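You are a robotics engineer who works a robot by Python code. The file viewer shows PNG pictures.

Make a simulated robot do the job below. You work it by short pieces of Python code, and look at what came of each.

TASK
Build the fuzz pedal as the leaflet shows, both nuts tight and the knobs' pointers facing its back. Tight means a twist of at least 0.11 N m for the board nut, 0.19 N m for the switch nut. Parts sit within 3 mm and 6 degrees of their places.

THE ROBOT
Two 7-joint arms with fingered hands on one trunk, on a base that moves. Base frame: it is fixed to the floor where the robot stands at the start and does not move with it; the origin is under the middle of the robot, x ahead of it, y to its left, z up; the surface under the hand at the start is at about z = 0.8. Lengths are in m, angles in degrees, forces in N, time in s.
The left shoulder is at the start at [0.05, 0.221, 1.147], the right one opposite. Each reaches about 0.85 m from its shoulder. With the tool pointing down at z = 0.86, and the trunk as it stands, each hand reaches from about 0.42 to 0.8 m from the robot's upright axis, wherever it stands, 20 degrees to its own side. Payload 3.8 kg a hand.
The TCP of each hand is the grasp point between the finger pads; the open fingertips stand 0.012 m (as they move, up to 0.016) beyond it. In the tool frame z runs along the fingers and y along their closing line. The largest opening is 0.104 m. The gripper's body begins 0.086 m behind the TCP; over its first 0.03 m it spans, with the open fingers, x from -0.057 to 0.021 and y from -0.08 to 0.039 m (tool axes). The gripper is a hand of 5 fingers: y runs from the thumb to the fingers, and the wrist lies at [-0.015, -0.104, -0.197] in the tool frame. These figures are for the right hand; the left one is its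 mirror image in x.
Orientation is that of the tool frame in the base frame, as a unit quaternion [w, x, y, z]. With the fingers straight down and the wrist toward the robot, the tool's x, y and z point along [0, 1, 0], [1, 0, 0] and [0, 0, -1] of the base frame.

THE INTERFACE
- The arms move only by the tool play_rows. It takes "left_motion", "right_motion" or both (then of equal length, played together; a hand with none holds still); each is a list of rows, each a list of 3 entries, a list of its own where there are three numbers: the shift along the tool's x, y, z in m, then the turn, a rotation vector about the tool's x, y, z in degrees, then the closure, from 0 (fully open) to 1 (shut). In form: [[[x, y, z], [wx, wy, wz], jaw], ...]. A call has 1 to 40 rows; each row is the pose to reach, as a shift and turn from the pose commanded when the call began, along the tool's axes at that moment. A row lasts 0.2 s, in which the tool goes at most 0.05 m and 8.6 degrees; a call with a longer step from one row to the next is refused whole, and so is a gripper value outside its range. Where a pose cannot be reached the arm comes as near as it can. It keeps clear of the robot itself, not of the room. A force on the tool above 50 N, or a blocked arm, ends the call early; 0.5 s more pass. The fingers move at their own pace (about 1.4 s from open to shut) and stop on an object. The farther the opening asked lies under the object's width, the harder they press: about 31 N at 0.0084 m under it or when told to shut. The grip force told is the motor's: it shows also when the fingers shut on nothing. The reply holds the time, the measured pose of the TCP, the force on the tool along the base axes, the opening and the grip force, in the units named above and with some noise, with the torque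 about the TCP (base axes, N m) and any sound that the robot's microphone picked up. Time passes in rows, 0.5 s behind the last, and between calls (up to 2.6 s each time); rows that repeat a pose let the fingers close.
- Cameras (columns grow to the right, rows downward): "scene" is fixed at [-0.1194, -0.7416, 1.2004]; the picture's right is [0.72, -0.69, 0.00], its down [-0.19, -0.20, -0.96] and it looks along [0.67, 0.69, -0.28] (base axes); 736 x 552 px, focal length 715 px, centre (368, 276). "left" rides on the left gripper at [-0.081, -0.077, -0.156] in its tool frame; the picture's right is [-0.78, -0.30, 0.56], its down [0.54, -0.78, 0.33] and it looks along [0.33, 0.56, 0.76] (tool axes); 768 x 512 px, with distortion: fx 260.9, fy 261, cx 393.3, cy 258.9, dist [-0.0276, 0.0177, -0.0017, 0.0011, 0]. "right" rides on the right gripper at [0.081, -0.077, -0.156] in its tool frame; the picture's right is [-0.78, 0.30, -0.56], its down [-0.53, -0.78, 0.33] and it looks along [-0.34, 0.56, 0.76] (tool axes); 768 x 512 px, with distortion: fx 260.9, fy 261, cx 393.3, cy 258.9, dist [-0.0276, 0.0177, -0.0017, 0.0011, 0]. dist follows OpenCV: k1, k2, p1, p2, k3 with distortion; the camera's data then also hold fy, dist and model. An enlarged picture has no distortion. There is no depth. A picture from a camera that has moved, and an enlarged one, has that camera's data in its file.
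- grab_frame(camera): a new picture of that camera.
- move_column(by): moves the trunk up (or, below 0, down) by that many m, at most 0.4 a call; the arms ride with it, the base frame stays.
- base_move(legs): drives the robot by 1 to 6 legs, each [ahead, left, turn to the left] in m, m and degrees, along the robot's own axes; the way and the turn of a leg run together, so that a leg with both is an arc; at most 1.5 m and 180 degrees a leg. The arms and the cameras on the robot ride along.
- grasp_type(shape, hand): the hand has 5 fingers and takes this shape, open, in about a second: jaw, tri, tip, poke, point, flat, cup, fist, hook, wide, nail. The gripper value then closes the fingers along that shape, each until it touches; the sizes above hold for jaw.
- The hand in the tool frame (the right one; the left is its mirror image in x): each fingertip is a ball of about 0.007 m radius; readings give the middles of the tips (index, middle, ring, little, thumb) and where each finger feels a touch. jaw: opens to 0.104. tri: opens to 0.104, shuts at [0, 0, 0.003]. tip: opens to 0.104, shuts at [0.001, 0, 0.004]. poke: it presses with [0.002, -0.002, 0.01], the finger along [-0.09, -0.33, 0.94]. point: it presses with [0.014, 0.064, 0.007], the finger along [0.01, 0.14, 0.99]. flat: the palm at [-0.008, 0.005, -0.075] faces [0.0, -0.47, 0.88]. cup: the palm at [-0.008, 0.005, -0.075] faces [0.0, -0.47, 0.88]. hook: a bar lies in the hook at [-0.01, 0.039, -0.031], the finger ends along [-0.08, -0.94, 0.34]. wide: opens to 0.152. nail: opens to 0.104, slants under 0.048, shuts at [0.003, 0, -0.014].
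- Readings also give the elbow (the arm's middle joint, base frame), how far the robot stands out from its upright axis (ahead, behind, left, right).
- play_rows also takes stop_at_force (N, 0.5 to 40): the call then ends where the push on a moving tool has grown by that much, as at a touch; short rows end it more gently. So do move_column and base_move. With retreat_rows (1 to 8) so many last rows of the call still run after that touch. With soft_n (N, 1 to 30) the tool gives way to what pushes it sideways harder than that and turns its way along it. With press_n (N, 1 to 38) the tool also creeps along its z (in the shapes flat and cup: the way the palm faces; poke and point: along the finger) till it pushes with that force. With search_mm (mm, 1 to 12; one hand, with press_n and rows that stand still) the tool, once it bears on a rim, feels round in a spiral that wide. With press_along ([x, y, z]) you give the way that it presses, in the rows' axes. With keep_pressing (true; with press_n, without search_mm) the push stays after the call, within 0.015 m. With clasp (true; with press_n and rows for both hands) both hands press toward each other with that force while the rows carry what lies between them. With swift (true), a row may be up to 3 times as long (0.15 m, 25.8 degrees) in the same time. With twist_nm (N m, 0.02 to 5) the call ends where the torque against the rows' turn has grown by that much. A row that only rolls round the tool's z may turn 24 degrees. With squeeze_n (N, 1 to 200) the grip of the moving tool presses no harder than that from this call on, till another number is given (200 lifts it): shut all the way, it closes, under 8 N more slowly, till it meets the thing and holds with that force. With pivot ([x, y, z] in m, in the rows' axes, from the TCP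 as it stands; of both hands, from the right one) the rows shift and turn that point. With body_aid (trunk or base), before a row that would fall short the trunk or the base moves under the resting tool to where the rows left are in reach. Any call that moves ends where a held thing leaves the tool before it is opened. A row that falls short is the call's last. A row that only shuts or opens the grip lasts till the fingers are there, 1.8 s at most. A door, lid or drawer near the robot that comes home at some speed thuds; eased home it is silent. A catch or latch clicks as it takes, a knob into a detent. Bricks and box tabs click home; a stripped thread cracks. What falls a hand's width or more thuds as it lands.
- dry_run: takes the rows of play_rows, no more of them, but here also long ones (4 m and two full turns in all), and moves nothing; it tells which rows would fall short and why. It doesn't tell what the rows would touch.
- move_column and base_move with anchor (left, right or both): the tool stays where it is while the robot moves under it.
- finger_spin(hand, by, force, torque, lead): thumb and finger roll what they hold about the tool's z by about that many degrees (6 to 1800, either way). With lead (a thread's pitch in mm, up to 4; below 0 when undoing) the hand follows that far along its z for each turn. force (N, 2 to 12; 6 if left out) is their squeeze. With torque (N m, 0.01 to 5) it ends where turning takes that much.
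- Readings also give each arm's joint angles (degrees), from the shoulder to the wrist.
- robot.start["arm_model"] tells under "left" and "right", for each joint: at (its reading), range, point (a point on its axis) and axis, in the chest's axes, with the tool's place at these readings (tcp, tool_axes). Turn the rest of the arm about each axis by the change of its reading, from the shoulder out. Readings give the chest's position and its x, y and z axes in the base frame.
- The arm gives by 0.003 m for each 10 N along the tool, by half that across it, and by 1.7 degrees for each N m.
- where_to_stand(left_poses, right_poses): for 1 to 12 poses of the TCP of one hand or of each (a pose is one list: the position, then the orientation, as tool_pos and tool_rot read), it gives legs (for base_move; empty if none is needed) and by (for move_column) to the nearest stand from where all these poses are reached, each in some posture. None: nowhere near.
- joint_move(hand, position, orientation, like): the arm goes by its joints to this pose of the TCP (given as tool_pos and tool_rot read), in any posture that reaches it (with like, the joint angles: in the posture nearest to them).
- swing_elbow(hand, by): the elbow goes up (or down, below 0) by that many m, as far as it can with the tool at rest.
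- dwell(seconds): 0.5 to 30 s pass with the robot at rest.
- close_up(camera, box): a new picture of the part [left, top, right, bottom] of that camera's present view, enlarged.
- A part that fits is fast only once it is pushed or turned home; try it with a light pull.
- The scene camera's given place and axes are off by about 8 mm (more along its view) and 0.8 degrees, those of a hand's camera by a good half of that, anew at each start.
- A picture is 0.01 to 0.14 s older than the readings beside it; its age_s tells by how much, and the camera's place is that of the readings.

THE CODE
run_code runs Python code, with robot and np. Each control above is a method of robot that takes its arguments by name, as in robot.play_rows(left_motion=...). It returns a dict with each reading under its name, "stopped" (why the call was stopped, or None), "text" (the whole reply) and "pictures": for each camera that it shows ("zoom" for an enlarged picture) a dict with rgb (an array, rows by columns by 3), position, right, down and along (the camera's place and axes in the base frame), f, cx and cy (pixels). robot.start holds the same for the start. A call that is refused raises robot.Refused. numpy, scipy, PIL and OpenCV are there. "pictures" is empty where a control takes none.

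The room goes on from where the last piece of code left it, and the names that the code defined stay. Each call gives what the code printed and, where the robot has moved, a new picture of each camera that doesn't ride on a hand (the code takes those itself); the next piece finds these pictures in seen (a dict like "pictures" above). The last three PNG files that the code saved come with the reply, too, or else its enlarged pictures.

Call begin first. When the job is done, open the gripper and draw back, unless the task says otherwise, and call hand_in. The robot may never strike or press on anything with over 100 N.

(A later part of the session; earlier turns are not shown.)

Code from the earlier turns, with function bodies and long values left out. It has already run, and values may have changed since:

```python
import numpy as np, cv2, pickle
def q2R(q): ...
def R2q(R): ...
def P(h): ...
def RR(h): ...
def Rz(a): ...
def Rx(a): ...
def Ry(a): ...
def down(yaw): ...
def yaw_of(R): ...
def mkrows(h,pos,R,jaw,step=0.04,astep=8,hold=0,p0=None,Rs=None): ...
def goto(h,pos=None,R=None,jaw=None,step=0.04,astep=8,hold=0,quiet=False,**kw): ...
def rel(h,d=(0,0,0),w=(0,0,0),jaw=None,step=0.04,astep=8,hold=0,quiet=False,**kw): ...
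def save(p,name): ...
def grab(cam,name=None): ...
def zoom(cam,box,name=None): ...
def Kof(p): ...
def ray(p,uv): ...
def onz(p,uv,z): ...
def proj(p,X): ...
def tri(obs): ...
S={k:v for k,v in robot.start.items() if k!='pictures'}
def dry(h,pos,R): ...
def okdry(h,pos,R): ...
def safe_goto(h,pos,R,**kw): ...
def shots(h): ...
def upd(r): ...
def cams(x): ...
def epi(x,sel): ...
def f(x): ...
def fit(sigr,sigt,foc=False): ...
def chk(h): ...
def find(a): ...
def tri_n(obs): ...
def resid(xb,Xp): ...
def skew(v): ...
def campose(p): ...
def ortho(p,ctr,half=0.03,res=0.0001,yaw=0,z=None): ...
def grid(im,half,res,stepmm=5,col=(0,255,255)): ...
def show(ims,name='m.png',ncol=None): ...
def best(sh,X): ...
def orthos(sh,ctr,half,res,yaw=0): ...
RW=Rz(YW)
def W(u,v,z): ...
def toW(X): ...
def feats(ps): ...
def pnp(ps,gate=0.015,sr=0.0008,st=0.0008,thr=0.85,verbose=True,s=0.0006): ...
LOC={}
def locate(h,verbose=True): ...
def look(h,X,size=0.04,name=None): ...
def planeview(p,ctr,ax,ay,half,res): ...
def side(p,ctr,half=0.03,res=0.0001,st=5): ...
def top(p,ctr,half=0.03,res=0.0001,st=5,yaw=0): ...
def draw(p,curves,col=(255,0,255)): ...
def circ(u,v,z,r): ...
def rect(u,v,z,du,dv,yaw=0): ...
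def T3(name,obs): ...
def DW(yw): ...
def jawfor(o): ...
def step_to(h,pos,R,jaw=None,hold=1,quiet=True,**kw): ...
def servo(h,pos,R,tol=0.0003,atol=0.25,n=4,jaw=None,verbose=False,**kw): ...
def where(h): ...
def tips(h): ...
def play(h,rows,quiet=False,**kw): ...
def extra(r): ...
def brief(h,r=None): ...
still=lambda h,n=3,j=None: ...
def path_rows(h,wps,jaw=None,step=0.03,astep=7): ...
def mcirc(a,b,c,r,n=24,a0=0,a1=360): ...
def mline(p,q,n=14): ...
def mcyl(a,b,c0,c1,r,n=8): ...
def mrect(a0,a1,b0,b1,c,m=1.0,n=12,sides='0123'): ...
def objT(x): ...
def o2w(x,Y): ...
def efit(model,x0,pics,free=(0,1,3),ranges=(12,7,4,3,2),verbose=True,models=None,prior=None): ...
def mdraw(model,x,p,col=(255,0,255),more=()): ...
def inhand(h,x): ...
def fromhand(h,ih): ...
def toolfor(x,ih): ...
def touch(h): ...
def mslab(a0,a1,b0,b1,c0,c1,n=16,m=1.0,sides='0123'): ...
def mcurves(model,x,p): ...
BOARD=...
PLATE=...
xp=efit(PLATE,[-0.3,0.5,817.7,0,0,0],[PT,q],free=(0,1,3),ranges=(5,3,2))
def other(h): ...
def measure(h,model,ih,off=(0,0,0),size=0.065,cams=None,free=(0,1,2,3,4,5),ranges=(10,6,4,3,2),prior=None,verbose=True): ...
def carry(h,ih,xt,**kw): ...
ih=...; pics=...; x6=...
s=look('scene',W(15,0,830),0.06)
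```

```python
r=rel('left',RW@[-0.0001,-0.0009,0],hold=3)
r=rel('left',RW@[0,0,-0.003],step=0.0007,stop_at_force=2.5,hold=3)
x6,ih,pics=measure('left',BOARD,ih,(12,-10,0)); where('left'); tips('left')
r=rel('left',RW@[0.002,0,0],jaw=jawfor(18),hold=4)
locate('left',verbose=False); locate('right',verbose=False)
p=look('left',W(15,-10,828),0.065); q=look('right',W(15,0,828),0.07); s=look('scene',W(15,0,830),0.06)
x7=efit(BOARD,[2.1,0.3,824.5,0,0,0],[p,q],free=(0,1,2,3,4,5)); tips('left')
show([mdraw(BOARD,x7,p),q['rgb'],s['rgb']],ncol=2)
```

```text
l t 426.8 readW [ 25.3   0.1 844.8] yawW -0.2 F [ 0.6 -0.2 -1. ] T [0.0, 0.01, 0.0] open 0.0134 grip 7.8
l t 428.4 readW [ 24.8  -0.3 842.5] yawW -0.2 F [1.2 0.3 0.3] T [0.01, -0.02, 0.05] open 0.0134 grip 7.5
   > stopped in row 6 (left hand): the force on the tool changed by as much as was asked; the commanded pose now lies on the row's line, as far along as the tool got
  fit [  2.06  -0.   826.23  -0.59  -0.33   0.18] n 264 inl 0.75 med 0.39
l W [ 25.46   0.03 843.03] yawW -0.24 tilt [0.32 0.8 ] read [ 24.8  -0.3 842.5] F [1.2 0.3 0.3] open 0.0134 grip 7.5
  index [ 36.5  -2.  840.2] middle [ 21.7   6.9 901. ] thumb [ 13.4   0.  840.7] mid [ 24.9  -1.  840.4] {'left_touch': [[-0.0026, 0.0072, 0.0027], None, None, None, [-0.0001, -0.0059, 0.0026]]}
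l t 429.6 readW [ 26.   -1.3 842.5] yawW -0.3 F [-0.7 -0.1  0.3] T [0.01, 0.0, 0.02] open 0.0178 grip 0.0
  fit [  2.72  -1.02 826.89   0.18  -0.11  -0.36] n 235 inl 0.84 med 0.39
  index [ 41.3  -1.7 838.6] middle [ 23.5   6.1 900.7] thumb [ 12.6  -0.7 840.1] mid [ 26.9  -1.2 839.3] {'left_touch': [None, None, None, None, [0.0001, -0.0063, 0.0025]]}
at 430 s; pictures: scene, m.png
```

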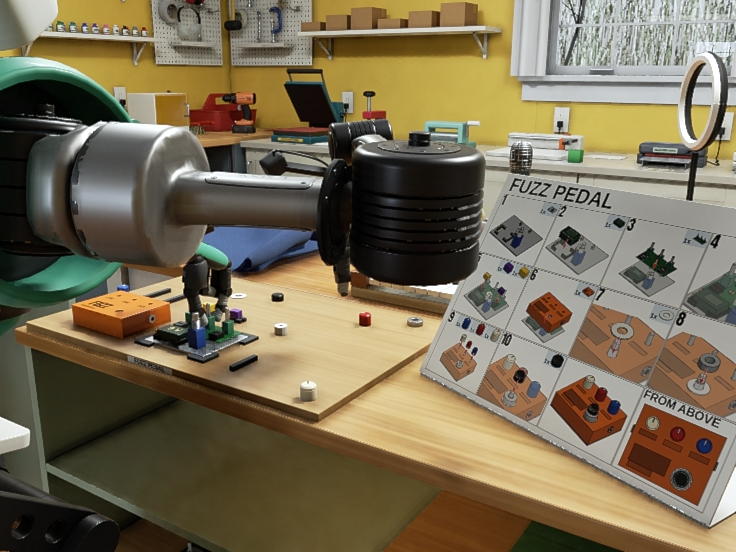

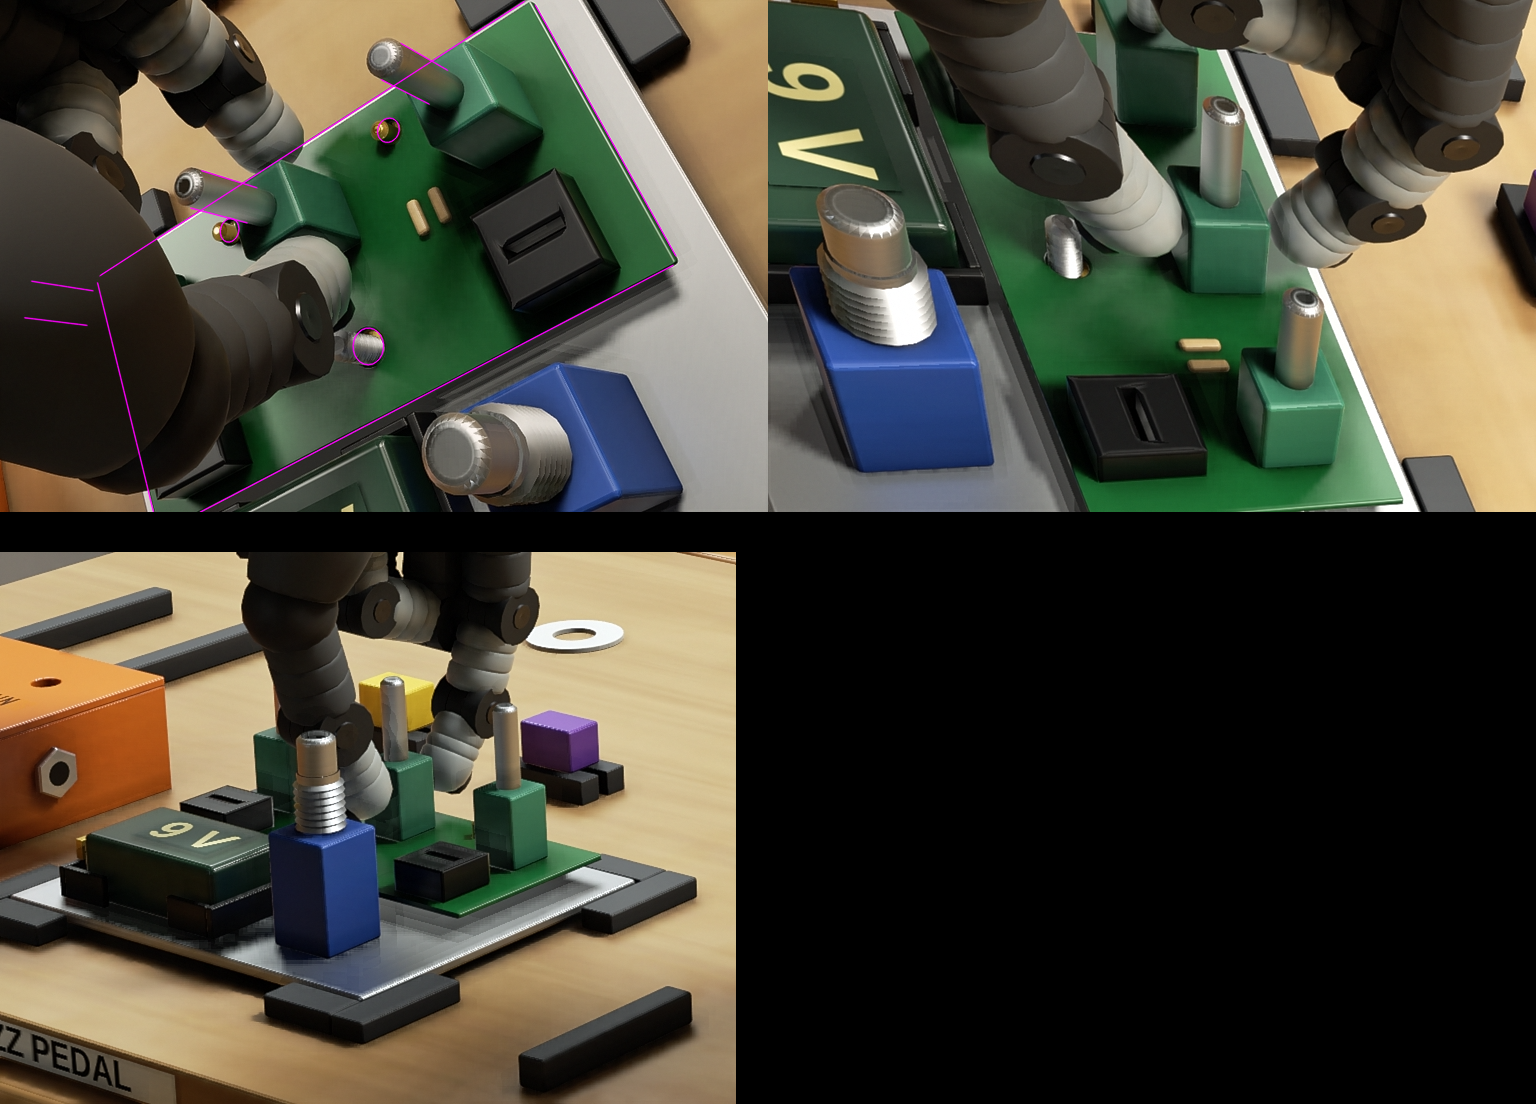

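```python
r=rel('left',RW@[-0.002,0.0005,0.0005],step=0.0007,hold=3); touch('left')
r=rel('left',RW@[-0.0005,0,0.003],step=0.001,hold=2); touch('left')
locate('left',verbose=False); locate('right',verbose=False)
p=look('left',W(15,-10,828),0.065); q=look('right',W(15,0,828),0.07); s=look('scene',W(15,0,830),0.06)
x7=efit(BOARD,[2.1,0,824.5,0,0,0],[p,q],free=(0,1,2,3,4,5)); tips('left')
show([q['rgb'],s['rgb']],ncol=2)
```

```text
l t 431.5 readW [ 24.7  -0.4 843.6] yawW -0.3 F [1.  0.1 1.2] T [0.0, 0.02, -0.01] open 0.0174 grip 0.1
  touch [None, None, None, None, [-0.0005, -0.0211, 0.0079]]
l t 432.9 readW [ 23.3  -0.5 846.1] yawW -0.3 F [ 1.8 -0.9  1. ] T [0.0, 0.02, 0.03] open 0.0191 grip 0.0
  touch [None, None, None, None, [0.0001, -0.02, 0.0122]]
  fit [  2.77  -0.27 825.88   0.2   -0.44  -0.08] n 258 inl 0.74 med 0.44
  index [ 41.2   0.1 842.9] middle [ 20.5   7.9 895.4] thumb [  7.5   0.5 843.3] mid [ 24.3   0.3 843.1] {'left_touch': [None, None, None, None, [0.0001, -0.02, 0.0122]]}
at 433 s; pictures: scene, m.png
```

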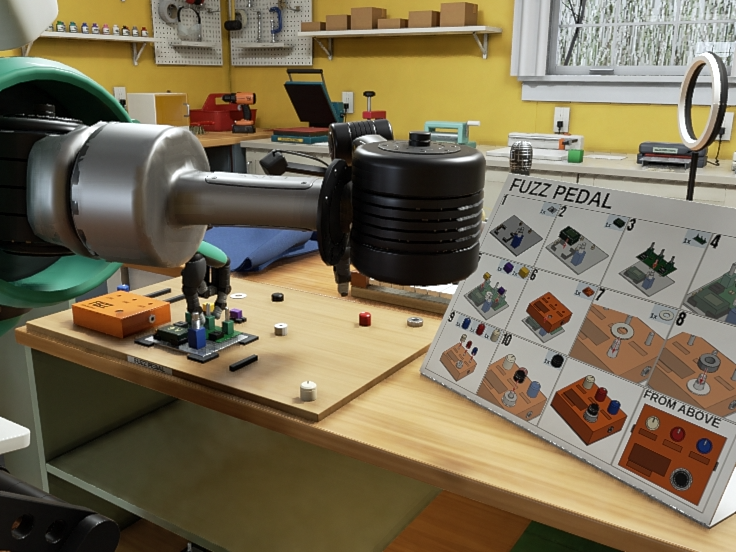

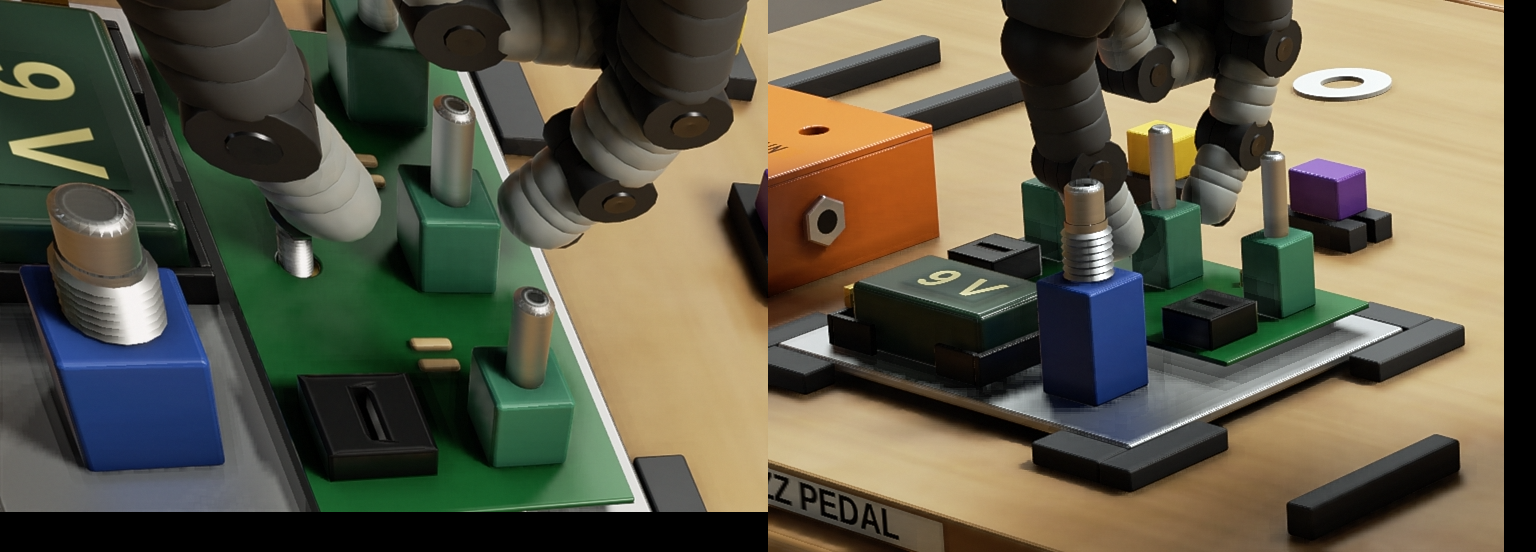

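```python
r=rel('left',RW@[0.0008,0,0.006],step=0.002,quiet=True)
r=rel('left',[0,0,0.065],step=0.012)
safe_goto('left',W(70,100,925),DW(-20),hold=2)
locate('left'); locate('right'); print(toW(LOC['left']['pose'][0]))
p=look('left',W(10,0,828),0.085); q=look('right',W(15,0,828),0.075); s=look('scene',W(15,-10,830),0.06)
x7=efit(BOARD,[2.5,0,825,0,0,0],[p,q],free=(0,1,2,3,4,5))
xp=efit(PLATE[:2]+PLATE[4:],xp,[p,q],free=(0,1,2,3),ranges=(5,3,2))
show([mdraw(BOARD,x7,p),mdraw(BOARD,x7,q),mdraw(BOARD,x7,s),side(s,o2w(x7,[-10.85,-52.3,0]),(0.012,0.016),0.00005,1)],ncol=2)
```

```text
l t 435.7 readW [ 23.3   0.3 916.9] yawW -0.2 F [-0.5 -0.5  0.2] T [0.02, 0.0, -0.01] open 0.018 grip 0.0
l t 437.1 readW [ 71.5  99.5 925.6] yawW -20.2 F [ 0.2 -0.1  0.3] T [-0.03, -0.03, -0.01] open 0.018 grip 0.1
  pnp 293 near 99 of 506 rot [-0.02 -0.07  0.01] shift [0.39 1.42 0.55] sd [0.09 0.14 0.12]
  tool W [ 72.36  99.11 925.1 ] yawW -20.19 tilt [ 0.48 -0.24]  reading W [ 71.5  99.5 925.6]
  pnp 158 near 40 of 399 rot [ 0.05  0.02 -0.02] shift [-0.26 -0.38  0.1 ] sd [0.17 0.2  0.18]
  tool W [  68.84 -212.52  923.03] yawW 39.73 tilt [ 0.31 -0.15]  reading W [  69.3 -212.4  922.1]
[ -29.0962   47.6219 1082.0598]
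  fit [  2.86   0.34 825.12   0.16  -0.2    0.19] n 326 inl 0.83 med 0.39
  fit [ -0.6    0.78 817.45  -0.03   0.     0.  ] n 147 inl 0.73 med 0.50
at 437 s; pictures: scene, m.png
```

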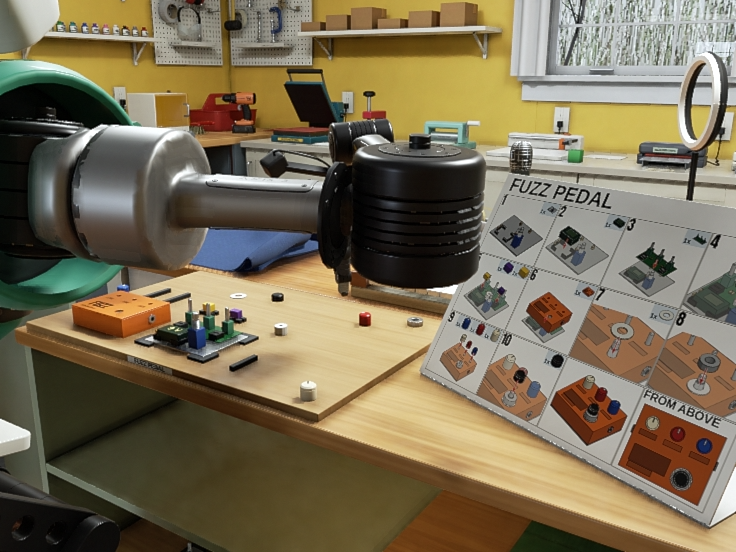

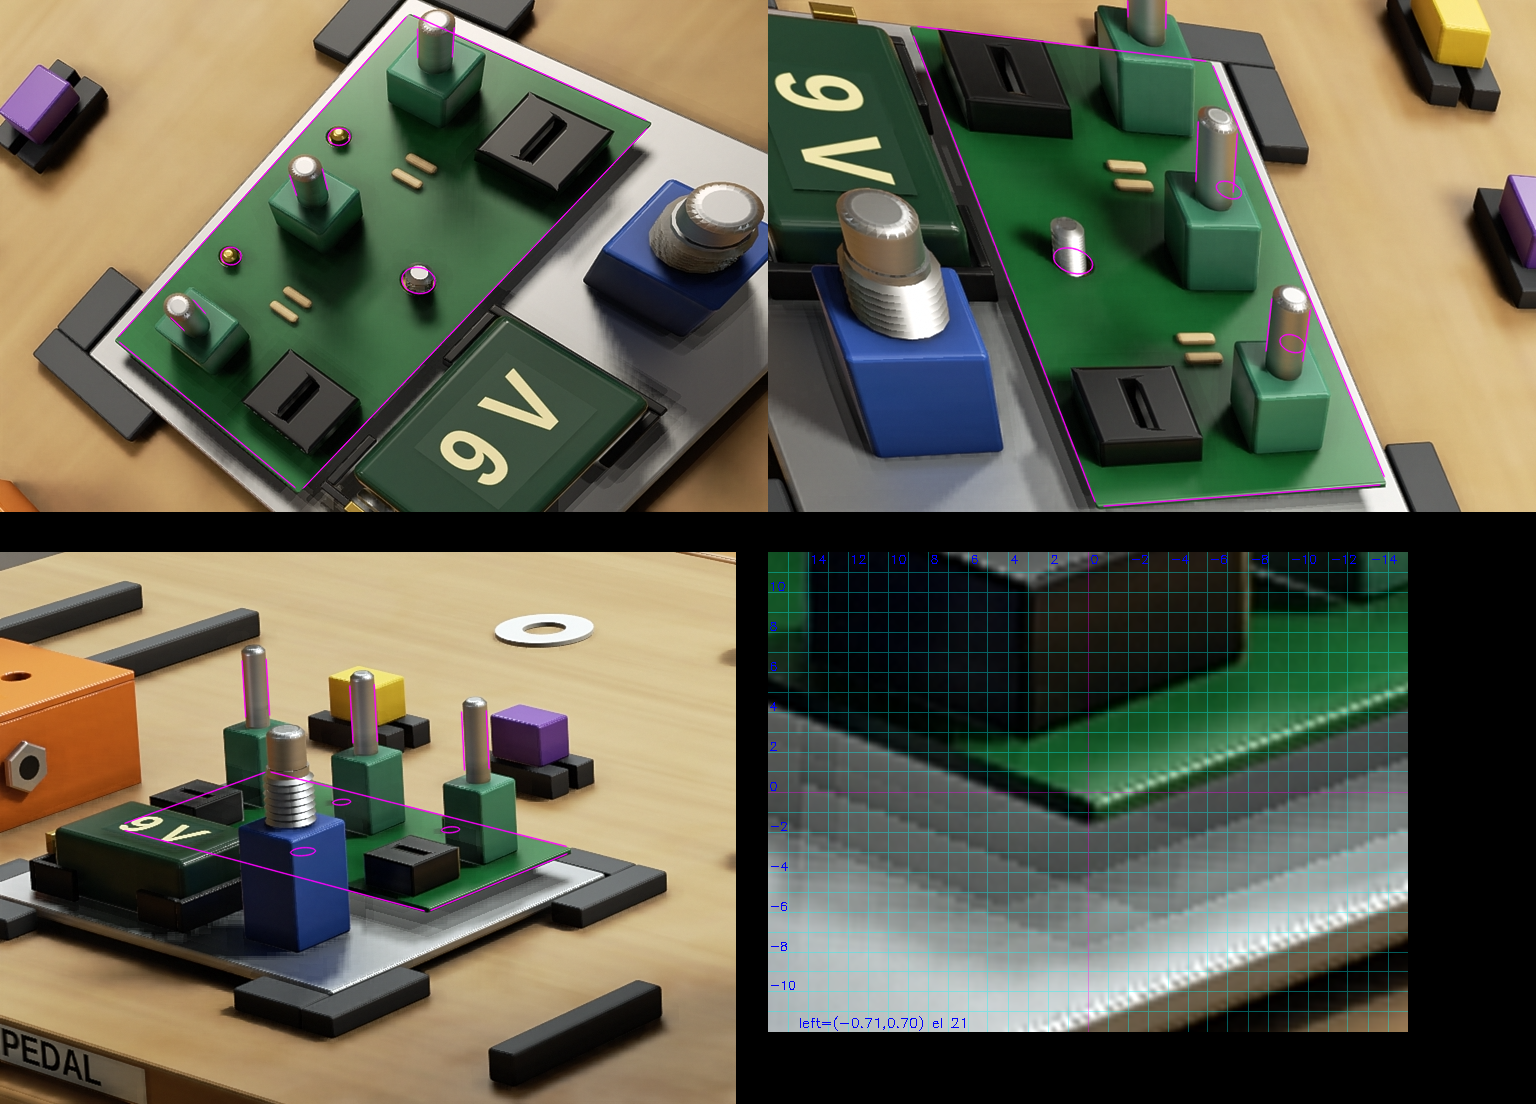

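```python
p=look('left',W(95,-82,822),0.03); q=look('right',W(95,-82,822),0.03); s=look('scene',W(95,-82,822),0.03)
e=look('left',W(0,160,843),0.09)
show([top(q,W(95,-82,828),0.016,0.00006,2),top(p,W(95,-82,828),0.016,0.00006,2),side(s,W(95,-82,822),0.016,0.00006,2)],'z1.png')
save(e,'z2.png'); N1,N2,N3=p,q,s
```

```text
at 437 s; pictures: z1.png, z2.png
```

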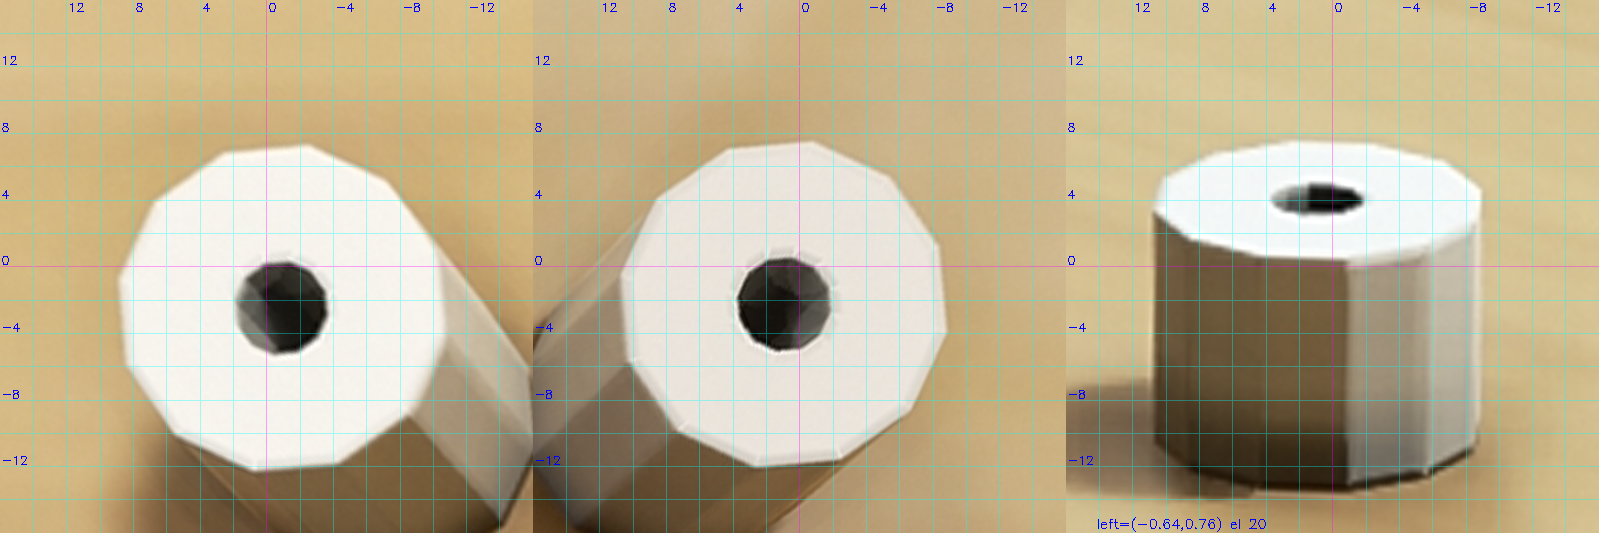

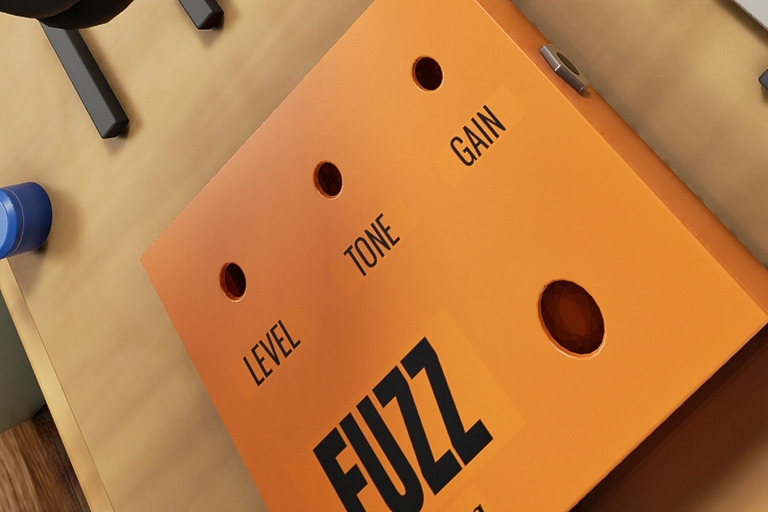

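```python
def mpoly(R_,c,n=12,k=3):
    t=np.radians(15+30*np.arange(n+1)); V_=np.c_[R_*np.cos(t),R_*np.sin(t),np.full(n+1,c)]
    return [mline(V_[i]*0.8+V_[i+1]*0.2,V_[i]*0.2+V_[i+1]*0.8,k) for i in range(n)]
NUT=mpoly(9.85,0)+[mcirc(0,0,0,2.72)]
xn=efit(NUT,[93.3,-82,826.1,5.7,0,0],[N1,N2],free=(0,1,2,3),ranges=(5,3,2))
E1=e
show([top(e,W(0,160,843.8),(0.055,0.07),0.000125,5)])
```

```text
fit [ 93.53 -81.99 826.2    4.97   0.     0.  ] n 120 inl 0.78 med 0.53
at 437 s; pictures: m.png
```

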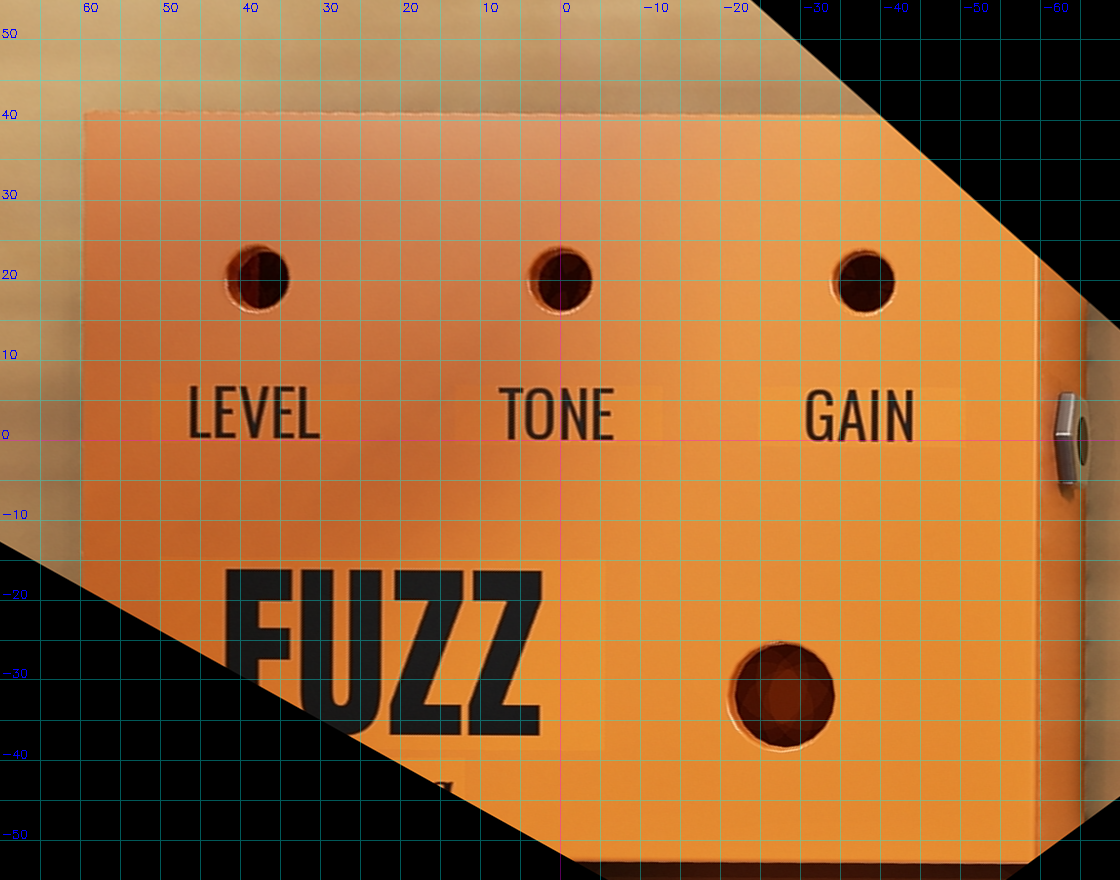

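```python
safe_goto('right',W(25,-235,925),DW(40),quiet=True)
safe_goto('left',W(93.5,-60,915),DW(-85),jaw=jawfor(32),quiet=True)
safe_goto('left',W(93.5,-82,860),DW(-85),step=0.02,hold=2)
locate('left'); locate('right')
p=look('left',W(93.5,-82,826),0.035); q=look('right',W(93.5,-82,826),0.035)
xn=efit(NUT,xn,[p,q],free=(0,1,2,3),ranges=(10,5,3,2))
step_to('left',o2w(xn,[0,0,0.1]),DW(xn[3]-90),step=0.005,hold=2,stop_at_force=3)
locate('left'); p=look('left',W(93.5,-82,826),0.035); xn2=efit(NUT,xn,[p],free=(0,1,3),ranges=(10,5,3,2)); tips('left')
q=look('right',W(93.5,-82,826),0.045)
show([mdraw(NUT,xn2,p),q['rgb']])
```

```text
l t 442.4 readW [ 93.5 -81.8 861.1] yawW -84.9 F [ 0.3 -0.1 -0.2] T [0.0, 0.0, -0.01] open 0.0309 grip 0.2
  pnp 265 near 91 of 480 rot [-0.   -0.04  0.02] shift [-0.9  -0.66  0.66] sd [0.11 0.14 0.12]
  tool W [ 93.25 -82.58 860.38] yawW -84.85 tilt [-0.02  0.21]  reading W [ 93.5 -81.8 861.1]
  pnp 185 near 34 of 419 rot [-0.   -0.05 -0.05] shift [-0.01 -0.38  0.25] sd [0.17 0.21 0.19]
  tool W [  24.   -234.08  925.49] yawW 40.04 tilt [0.07 0.04]  reading W [  25.3 -234.7  924.7]
  fit [ 93.57 -82.11 826.32   5.4    0.     0.  ] n 120 inl 0.65 med 0.64
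  pnp 197 near 83 of 367 rot [ 0.01 -0.03  0.07] shift [-0.93 -0.37  0.12] sd [0.12 0.14 0.16]
  tool W [ 95.   -82.96 828.09] yawW -84.91 tilt [0.03 0.14]  reading W [ 94.9 -83.  827.9]
  fit [ 93.57 -82.09 826.32   5.88   0.     0.  ] n 59 inl 0.75 med 0.58
  index [  97.5 -106.1  824.5] middle [103.1 -77.7 875.6] thumb [ 92.2 -60.2 824.9] mid [ 94.8 -83.2 824.7] {}
at 444 s; pictures: scene, m.png
```

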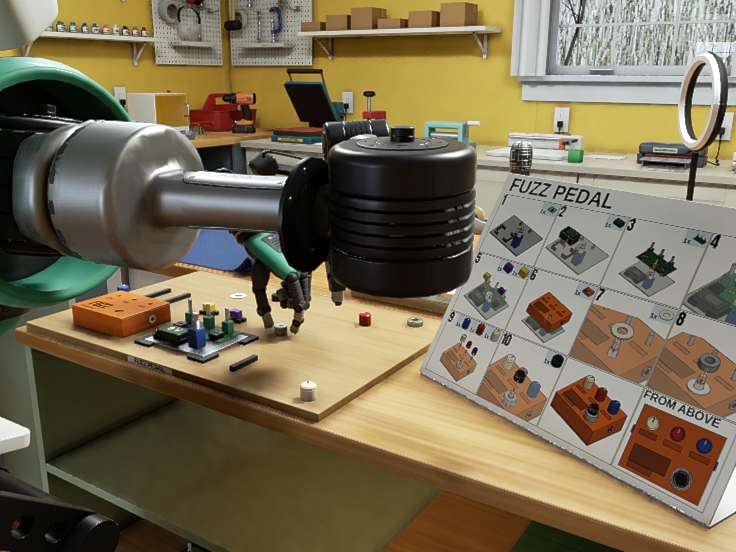

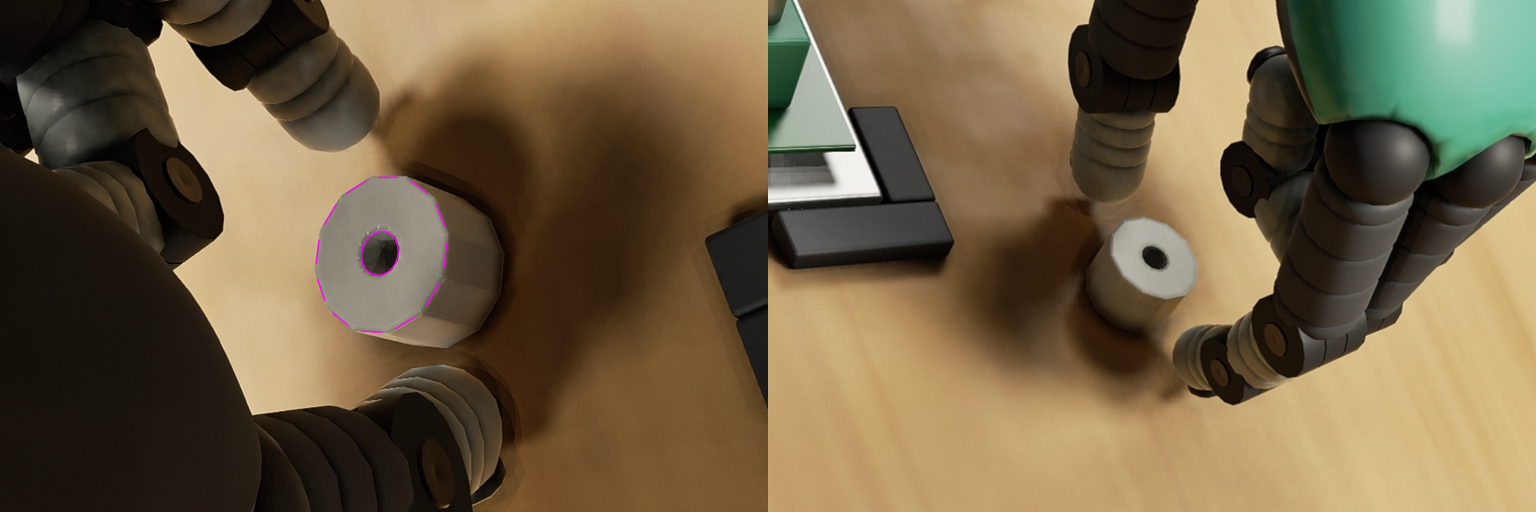

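```python
servo('left',o2w(xn,[0,0,0.0]),DW(xn[3]-90),tol=0.0005,atol=0.7,n=3); tips('left')
r=rel('left',jaw=0.89,hold=3,squeeze_n=6); locate('left'); tips('left')
p=look('left',W(93.5,-82,826),0.035); xn2=efit(NUT,xn,[p],free=(0,1,3),ranges=(10,5,3,2)); ih=inhand('left',xn2); print(ih[0]*1000)
assert r['stopped'] is None and 0.013<S['left_opening']<0.021
r=rel('left',[0,0,0.03],step=0.008,hold=3); touch('left')
x6,ih,pics=measure('left',NUT,ih,size=0.035,prior=(9,9,9,9,3,3)); print(ih[0]*1000)
show([mdraw(NUT,x6,pics[0]),mdraw(NUT,x6,pics[1])])
```

```text
l W [ 93.59 -81.03 825.67] yawW -84.87 tilt [-0.31  0.07] read [ 94.9 -80.3 825.9] F [0.5 0.9 0.6] open 0.0309 grip 0.0
  index [  96.1 -104.2  822.1] middle [102.  -75.7 873.1] thumb [ 90.7 -58.3 822.5] mid [ 93.4 -81.2 822.3] {}
l t 448.2 readW [ 94.8 -80.5 826.2] yawW -84.8 F [ 0.1 -0.1 -0. ] T [0.04, 0.0, 0.06] open 0.0135 grip 6.3
  pnp 189 near 76 of 374 rot [ 0.02 -0.04 -0.  ] shift [-0.44 -1.19  0.15] sd [0.12 0.15 0.14]
  tool W [ 93.53 -81.33 826.03] yawW -84.89 tilt [-0.31  0.04]  reading W [ 94.8 -80.5 826.2]
  index [ 94.9 -94.  821.8] middle [101.4 -76.5 883.4] thumb [ 91.9 -65.7 822.9] mid [ 93.4 -79.9 822.4] {'left_touch': [[-0.0005, 0.0089, 0.0041], None, None, None, [-0.0002, -0.0104, 0.0038]]}
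  fit [ 92.85 -81.36 826.32 -15.18   0.     0.  ] n 21 inl 0.76 med 0.42
[-0.6779 -0.0352 -0.285 ]
l t 449.8 readW [ 92.6 -81.3 855.6] yawW -84.8 F [ 0.8 -0.3 -0.2] T [-0.05, -0.01, 0.0] open 0.0156 grip 6.1
  touch [[0.0002, 0.0077, 0.0042], None, None, None, [-0.0002, -0.0114, 0.003]]
  fit [ 92.88 -80.03 857.34 -21.86   2.33  -0.37] n 115 inl 0.71 med 0.69
[-0.4014 -1.7387 -1.02  ]
at 450 s; pictures: scene, m.png
```

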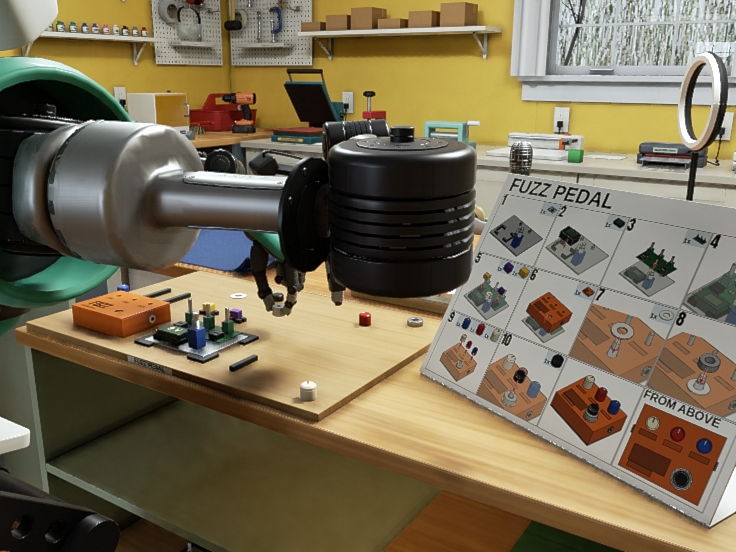

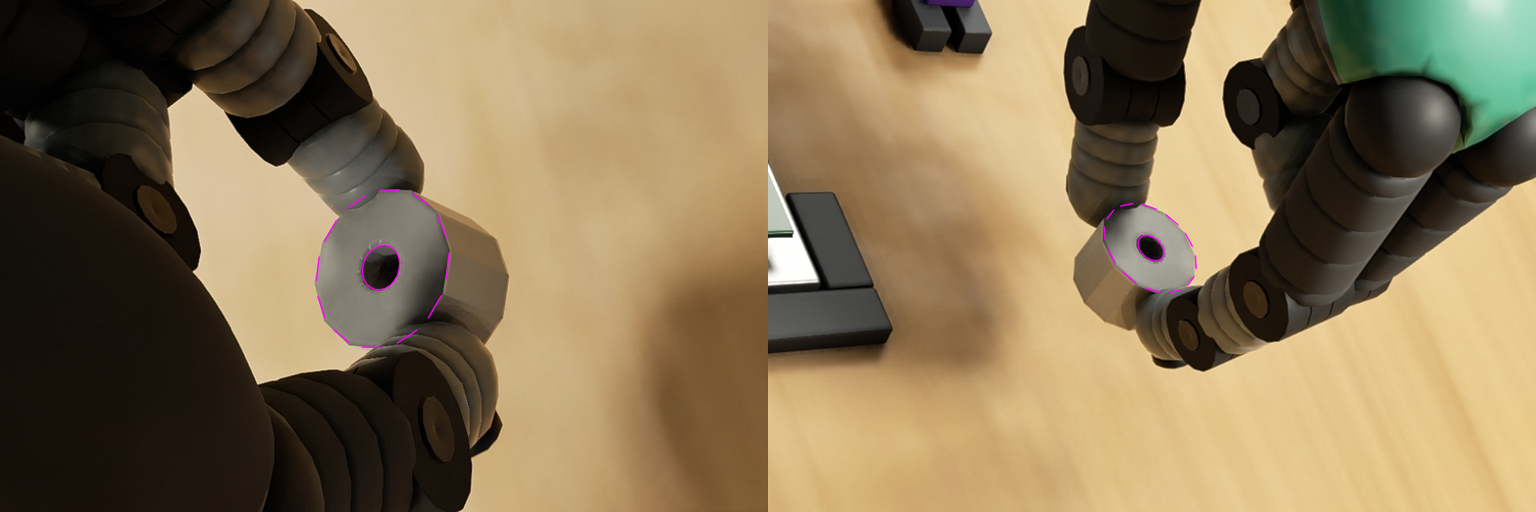

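```python
NUT2=NUT+[mcyl(0,0,-12.5,-1,9.7,10)]
s=look('scene',o2w(x6,[0,0,-6]),0.03)
best_=None
for t0 in [(0,0),(0,8),(0,-8),(8,0),(-8,0)]:
    xx=efit(NUT2,[*x6[:4],*t0],pics+[s],free=(0,1,2,3,4,5),ranges=(10,6,4,3,2))
show([mdraw(NUT2,xx,pics[0]),mdraw(NUT2,xx,pics[1]),mdraw(NUT2,xx,s)],ncol=2)
```

```text
fit [ 92.74 -80.01 857.38 -24.96   3.13   0.91] n 213 inl 0.81 med 0.44
  fit [ 92.73 -80.   857.39 -24.72   3.12   0.87] n 213 inl 0.81 med 0.49
  fit [ 92.75 -80.01 857.37 -25.1    3.08   0.96] n 214 inl 0.81 med 0.45
  fit [ 92.75 -80.01 857.38 -25.27   3.13   0.98] n 216 inl 0.81 med 0.47
  fit [ 92.73 -80.   857.39 -24.7    3.09   0.89] n 214 inl 0.80 med 0.45
at 450 s; pictures: m.png
```

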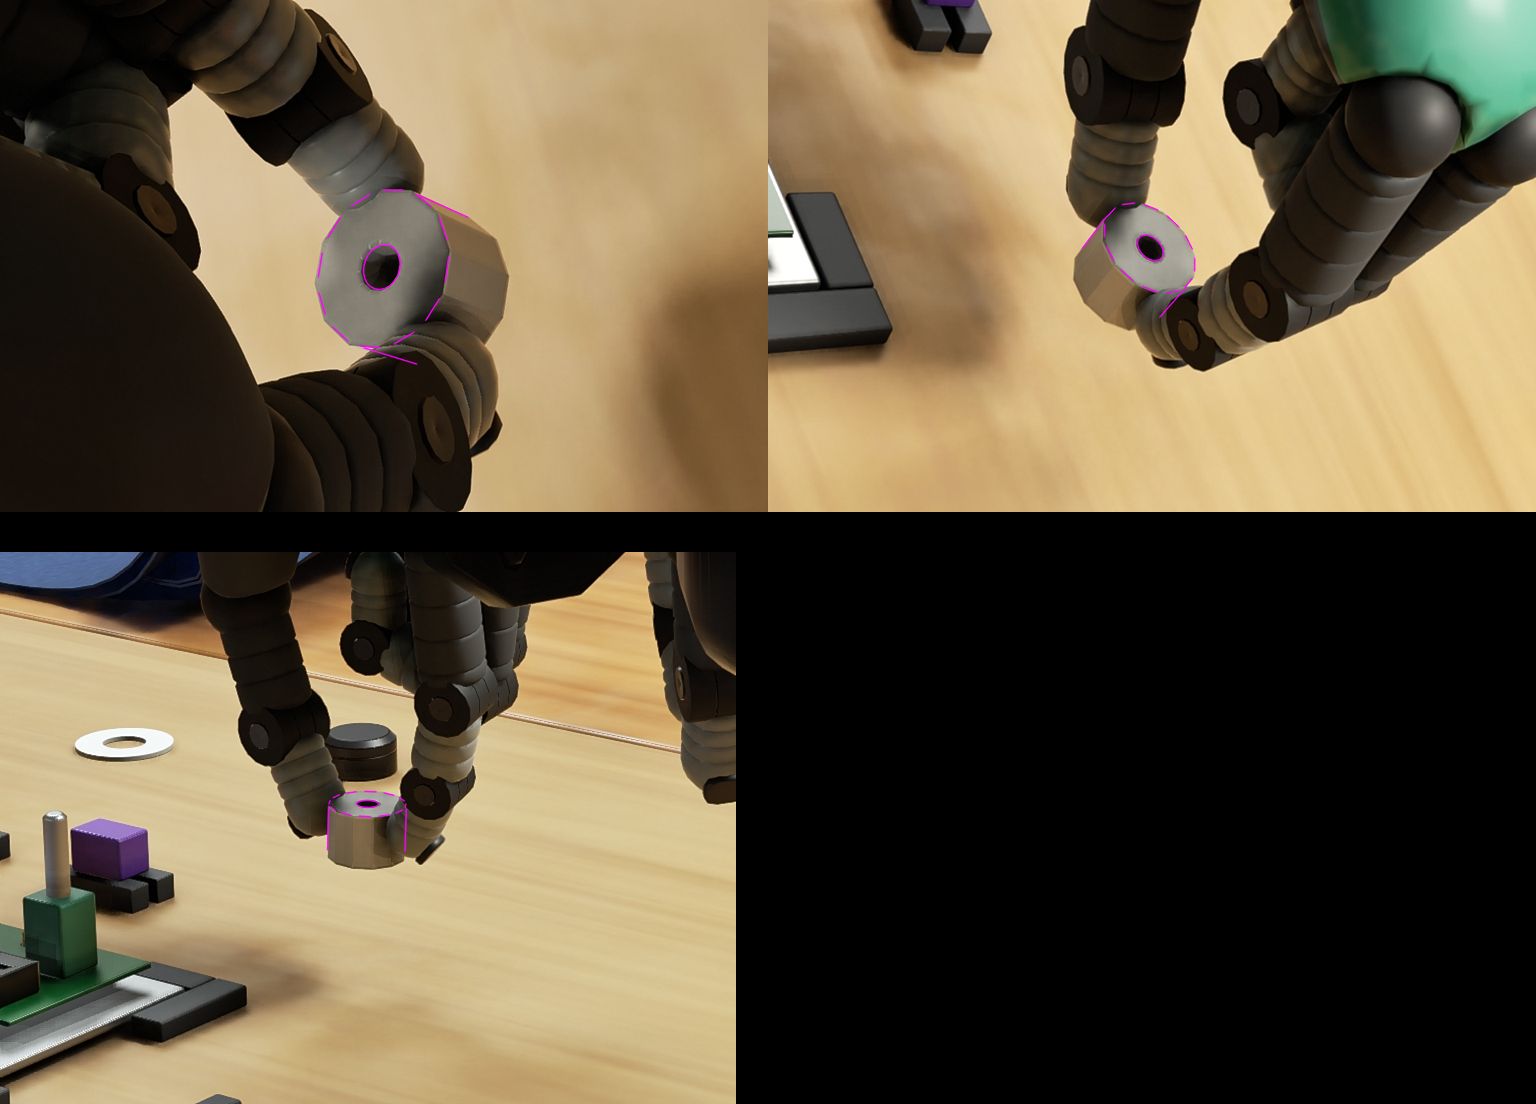

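```python
ih=inhand('left',xx)
r=rel('left',[0,0,0.045],step=0.012,quiet=True)
r=safe_goto('left',W(2.3,-0.5,900),DW(-88),step=0.015); assert r and not r['stopped']
r=goto('left',W(2.3,-0.5,858),DW(-88),step=0.008,stop_at_force=2.5,hold=2); assert not r['stopped']
safe_goto('right',W(-40,-165,910),DW(5),hold=1); print(S['right_elbow'],S['right_joint angles'])
x6,ih,pics=measure('left',NUT2,ih,(0,0,-8),size=0.04); where('left')
STUD=o2w(xp,[2.85,0,17.5]); print(toW(STUD))
show([mdraw(NUT2,x6,pics[0],more=[STUD]),mdraw(NUT2,x6,pics[1],more=[STUD])])
```

```text
l t 453.7 readW [  2.1  -0.8 900.1] yawW -87.7 F [0.2 0.3 0. ] T [-0.02, -0.02, 0.0] open 0.0153 grip 6.4
l t 455.9 readW [  1.4  -1.6 856.3] yawW -88.3 F [-0.2 -0.2 -0.1] T [0.0, 0.0, -0.02] open 0.0153 grip 5.8
NOT OK right hand would fall short: row 4, 5 (row 4: joint 4 at its end (1 is at the shoulder); short by 0.015 m and 5.0 degrees; the last pose is in reach with the trunk moved by 0.05 m; with body_aid the robot looks for a place from which the rows are in reach)
[0.2287, -0.4339, 1.0974] [91.2, 82.3, -77.7, 126.6, -91.8, 55.6, -174.9]
  fit [  1.05   0.33 857.77 -29.07  -0.22   0.57] n 115 inl 0.63 med 0.68
l W [  1.76  -2.06 856.75] yawW -88.20 tilt [-0.16  0.03] read [  1.4  -1.6 856.3] F [-0.2 -0.2 -0.1] open 0.0153 grip 5.8
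[  2.2487   0.7749 834.9466]
at 456 s; pictures: scene, m.png
```

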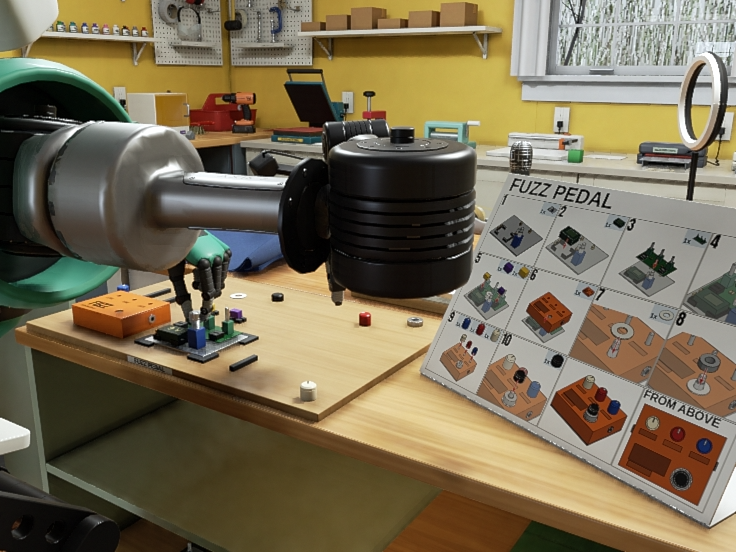

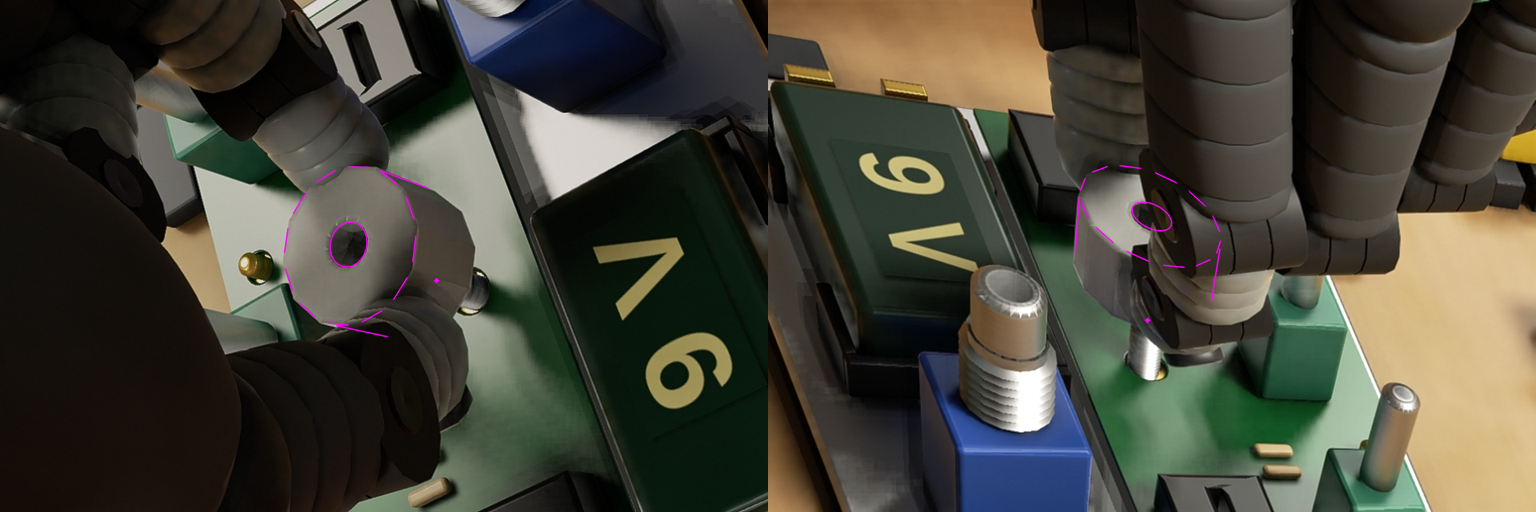

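```python
def centre(h,model,ih,off,target,size,n=4,tol=0.35,**kw):
    """translate only, until the object's point off is at target (W mm)"""
    for i in range(n+1):
        x,ih,pics=measure(h,model,ih,off,size=size,**kw)
        e=np.array(target)-toW(o2w(x,off)); print('   err',e.round(2))
        if (np.linalg.norm(e[:2])<tol and abs(e[2])<1.0) or i==n: break
        g=1.0 if i==0 else 0.7
        r=rel(h,RW@(e*g)/1000,step=0.003,hold=3,quiet=True,stop_at_force=2.5)
        if r['stopped']: x,ih,pics=measure(h,model,ih,off,size=size,**kw); break
    return x,ih,pics
x6,ih,pics=centre('left',NUT2,ih,(0,0,-13.3),(2.25,0.78,837),0.04,prior=(9,9,9,9,2,2))
r=rel('left',[0,0,-0.008],step=0.001,stop_at_force=2.5,hold=2)
x6,ih,pics=measure('left',NUT2,ih,(0,0,-8),size=0.04,prior=(9,9,9,9,2,2)); where('left'); print(toW(o2w(x6,(0,0,-13.3))))
show([mdraw(NUT2,x6,pics[0],more=[STUD]),mdraw(NUT2,x6,pics[1],more=[STUD])])
```

```text
fit [  1.07   0.28 857.81 -28.99  -0.11   0.55] n 121 inl 0.64 med 0.59
   err [ 1.31  0.53 -7.51]
  fit [  2.22   1.64 851.14 -28.56   1.08   1.23] n 121 inl 0.69 med 0.45
   err [ 0.32 -1.11 -0.85]
  fit [  2.37   0.23 850.53 -27.51   1.55   1.45] n 110 inl 0.72 med 0.54
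   err [ 0.22  0.19 -0.24]
l t 460.8 readW [  2.3  -2.7 842.3] yawW -88.3 F [-0.6 -0.  -0.2] T [0.01, 0.01, 0.01] open 0.0153 grip 6.0
  fit [  3.07   0.38 842.24 -30.38   1.56   4.53] n 105 inl 0.78 med 0.46
l W [  3.52  -1.94 841.54] yawW -88.20 tilt [-0.15  0.05] read [  2.3  -2.7 842.3] F [-0.6 -0.  -0.2] open 0.0153 grip 6.0
[  2.0222   0.7423 828.9891]
at 461 s; pictures: scene, m.png
```

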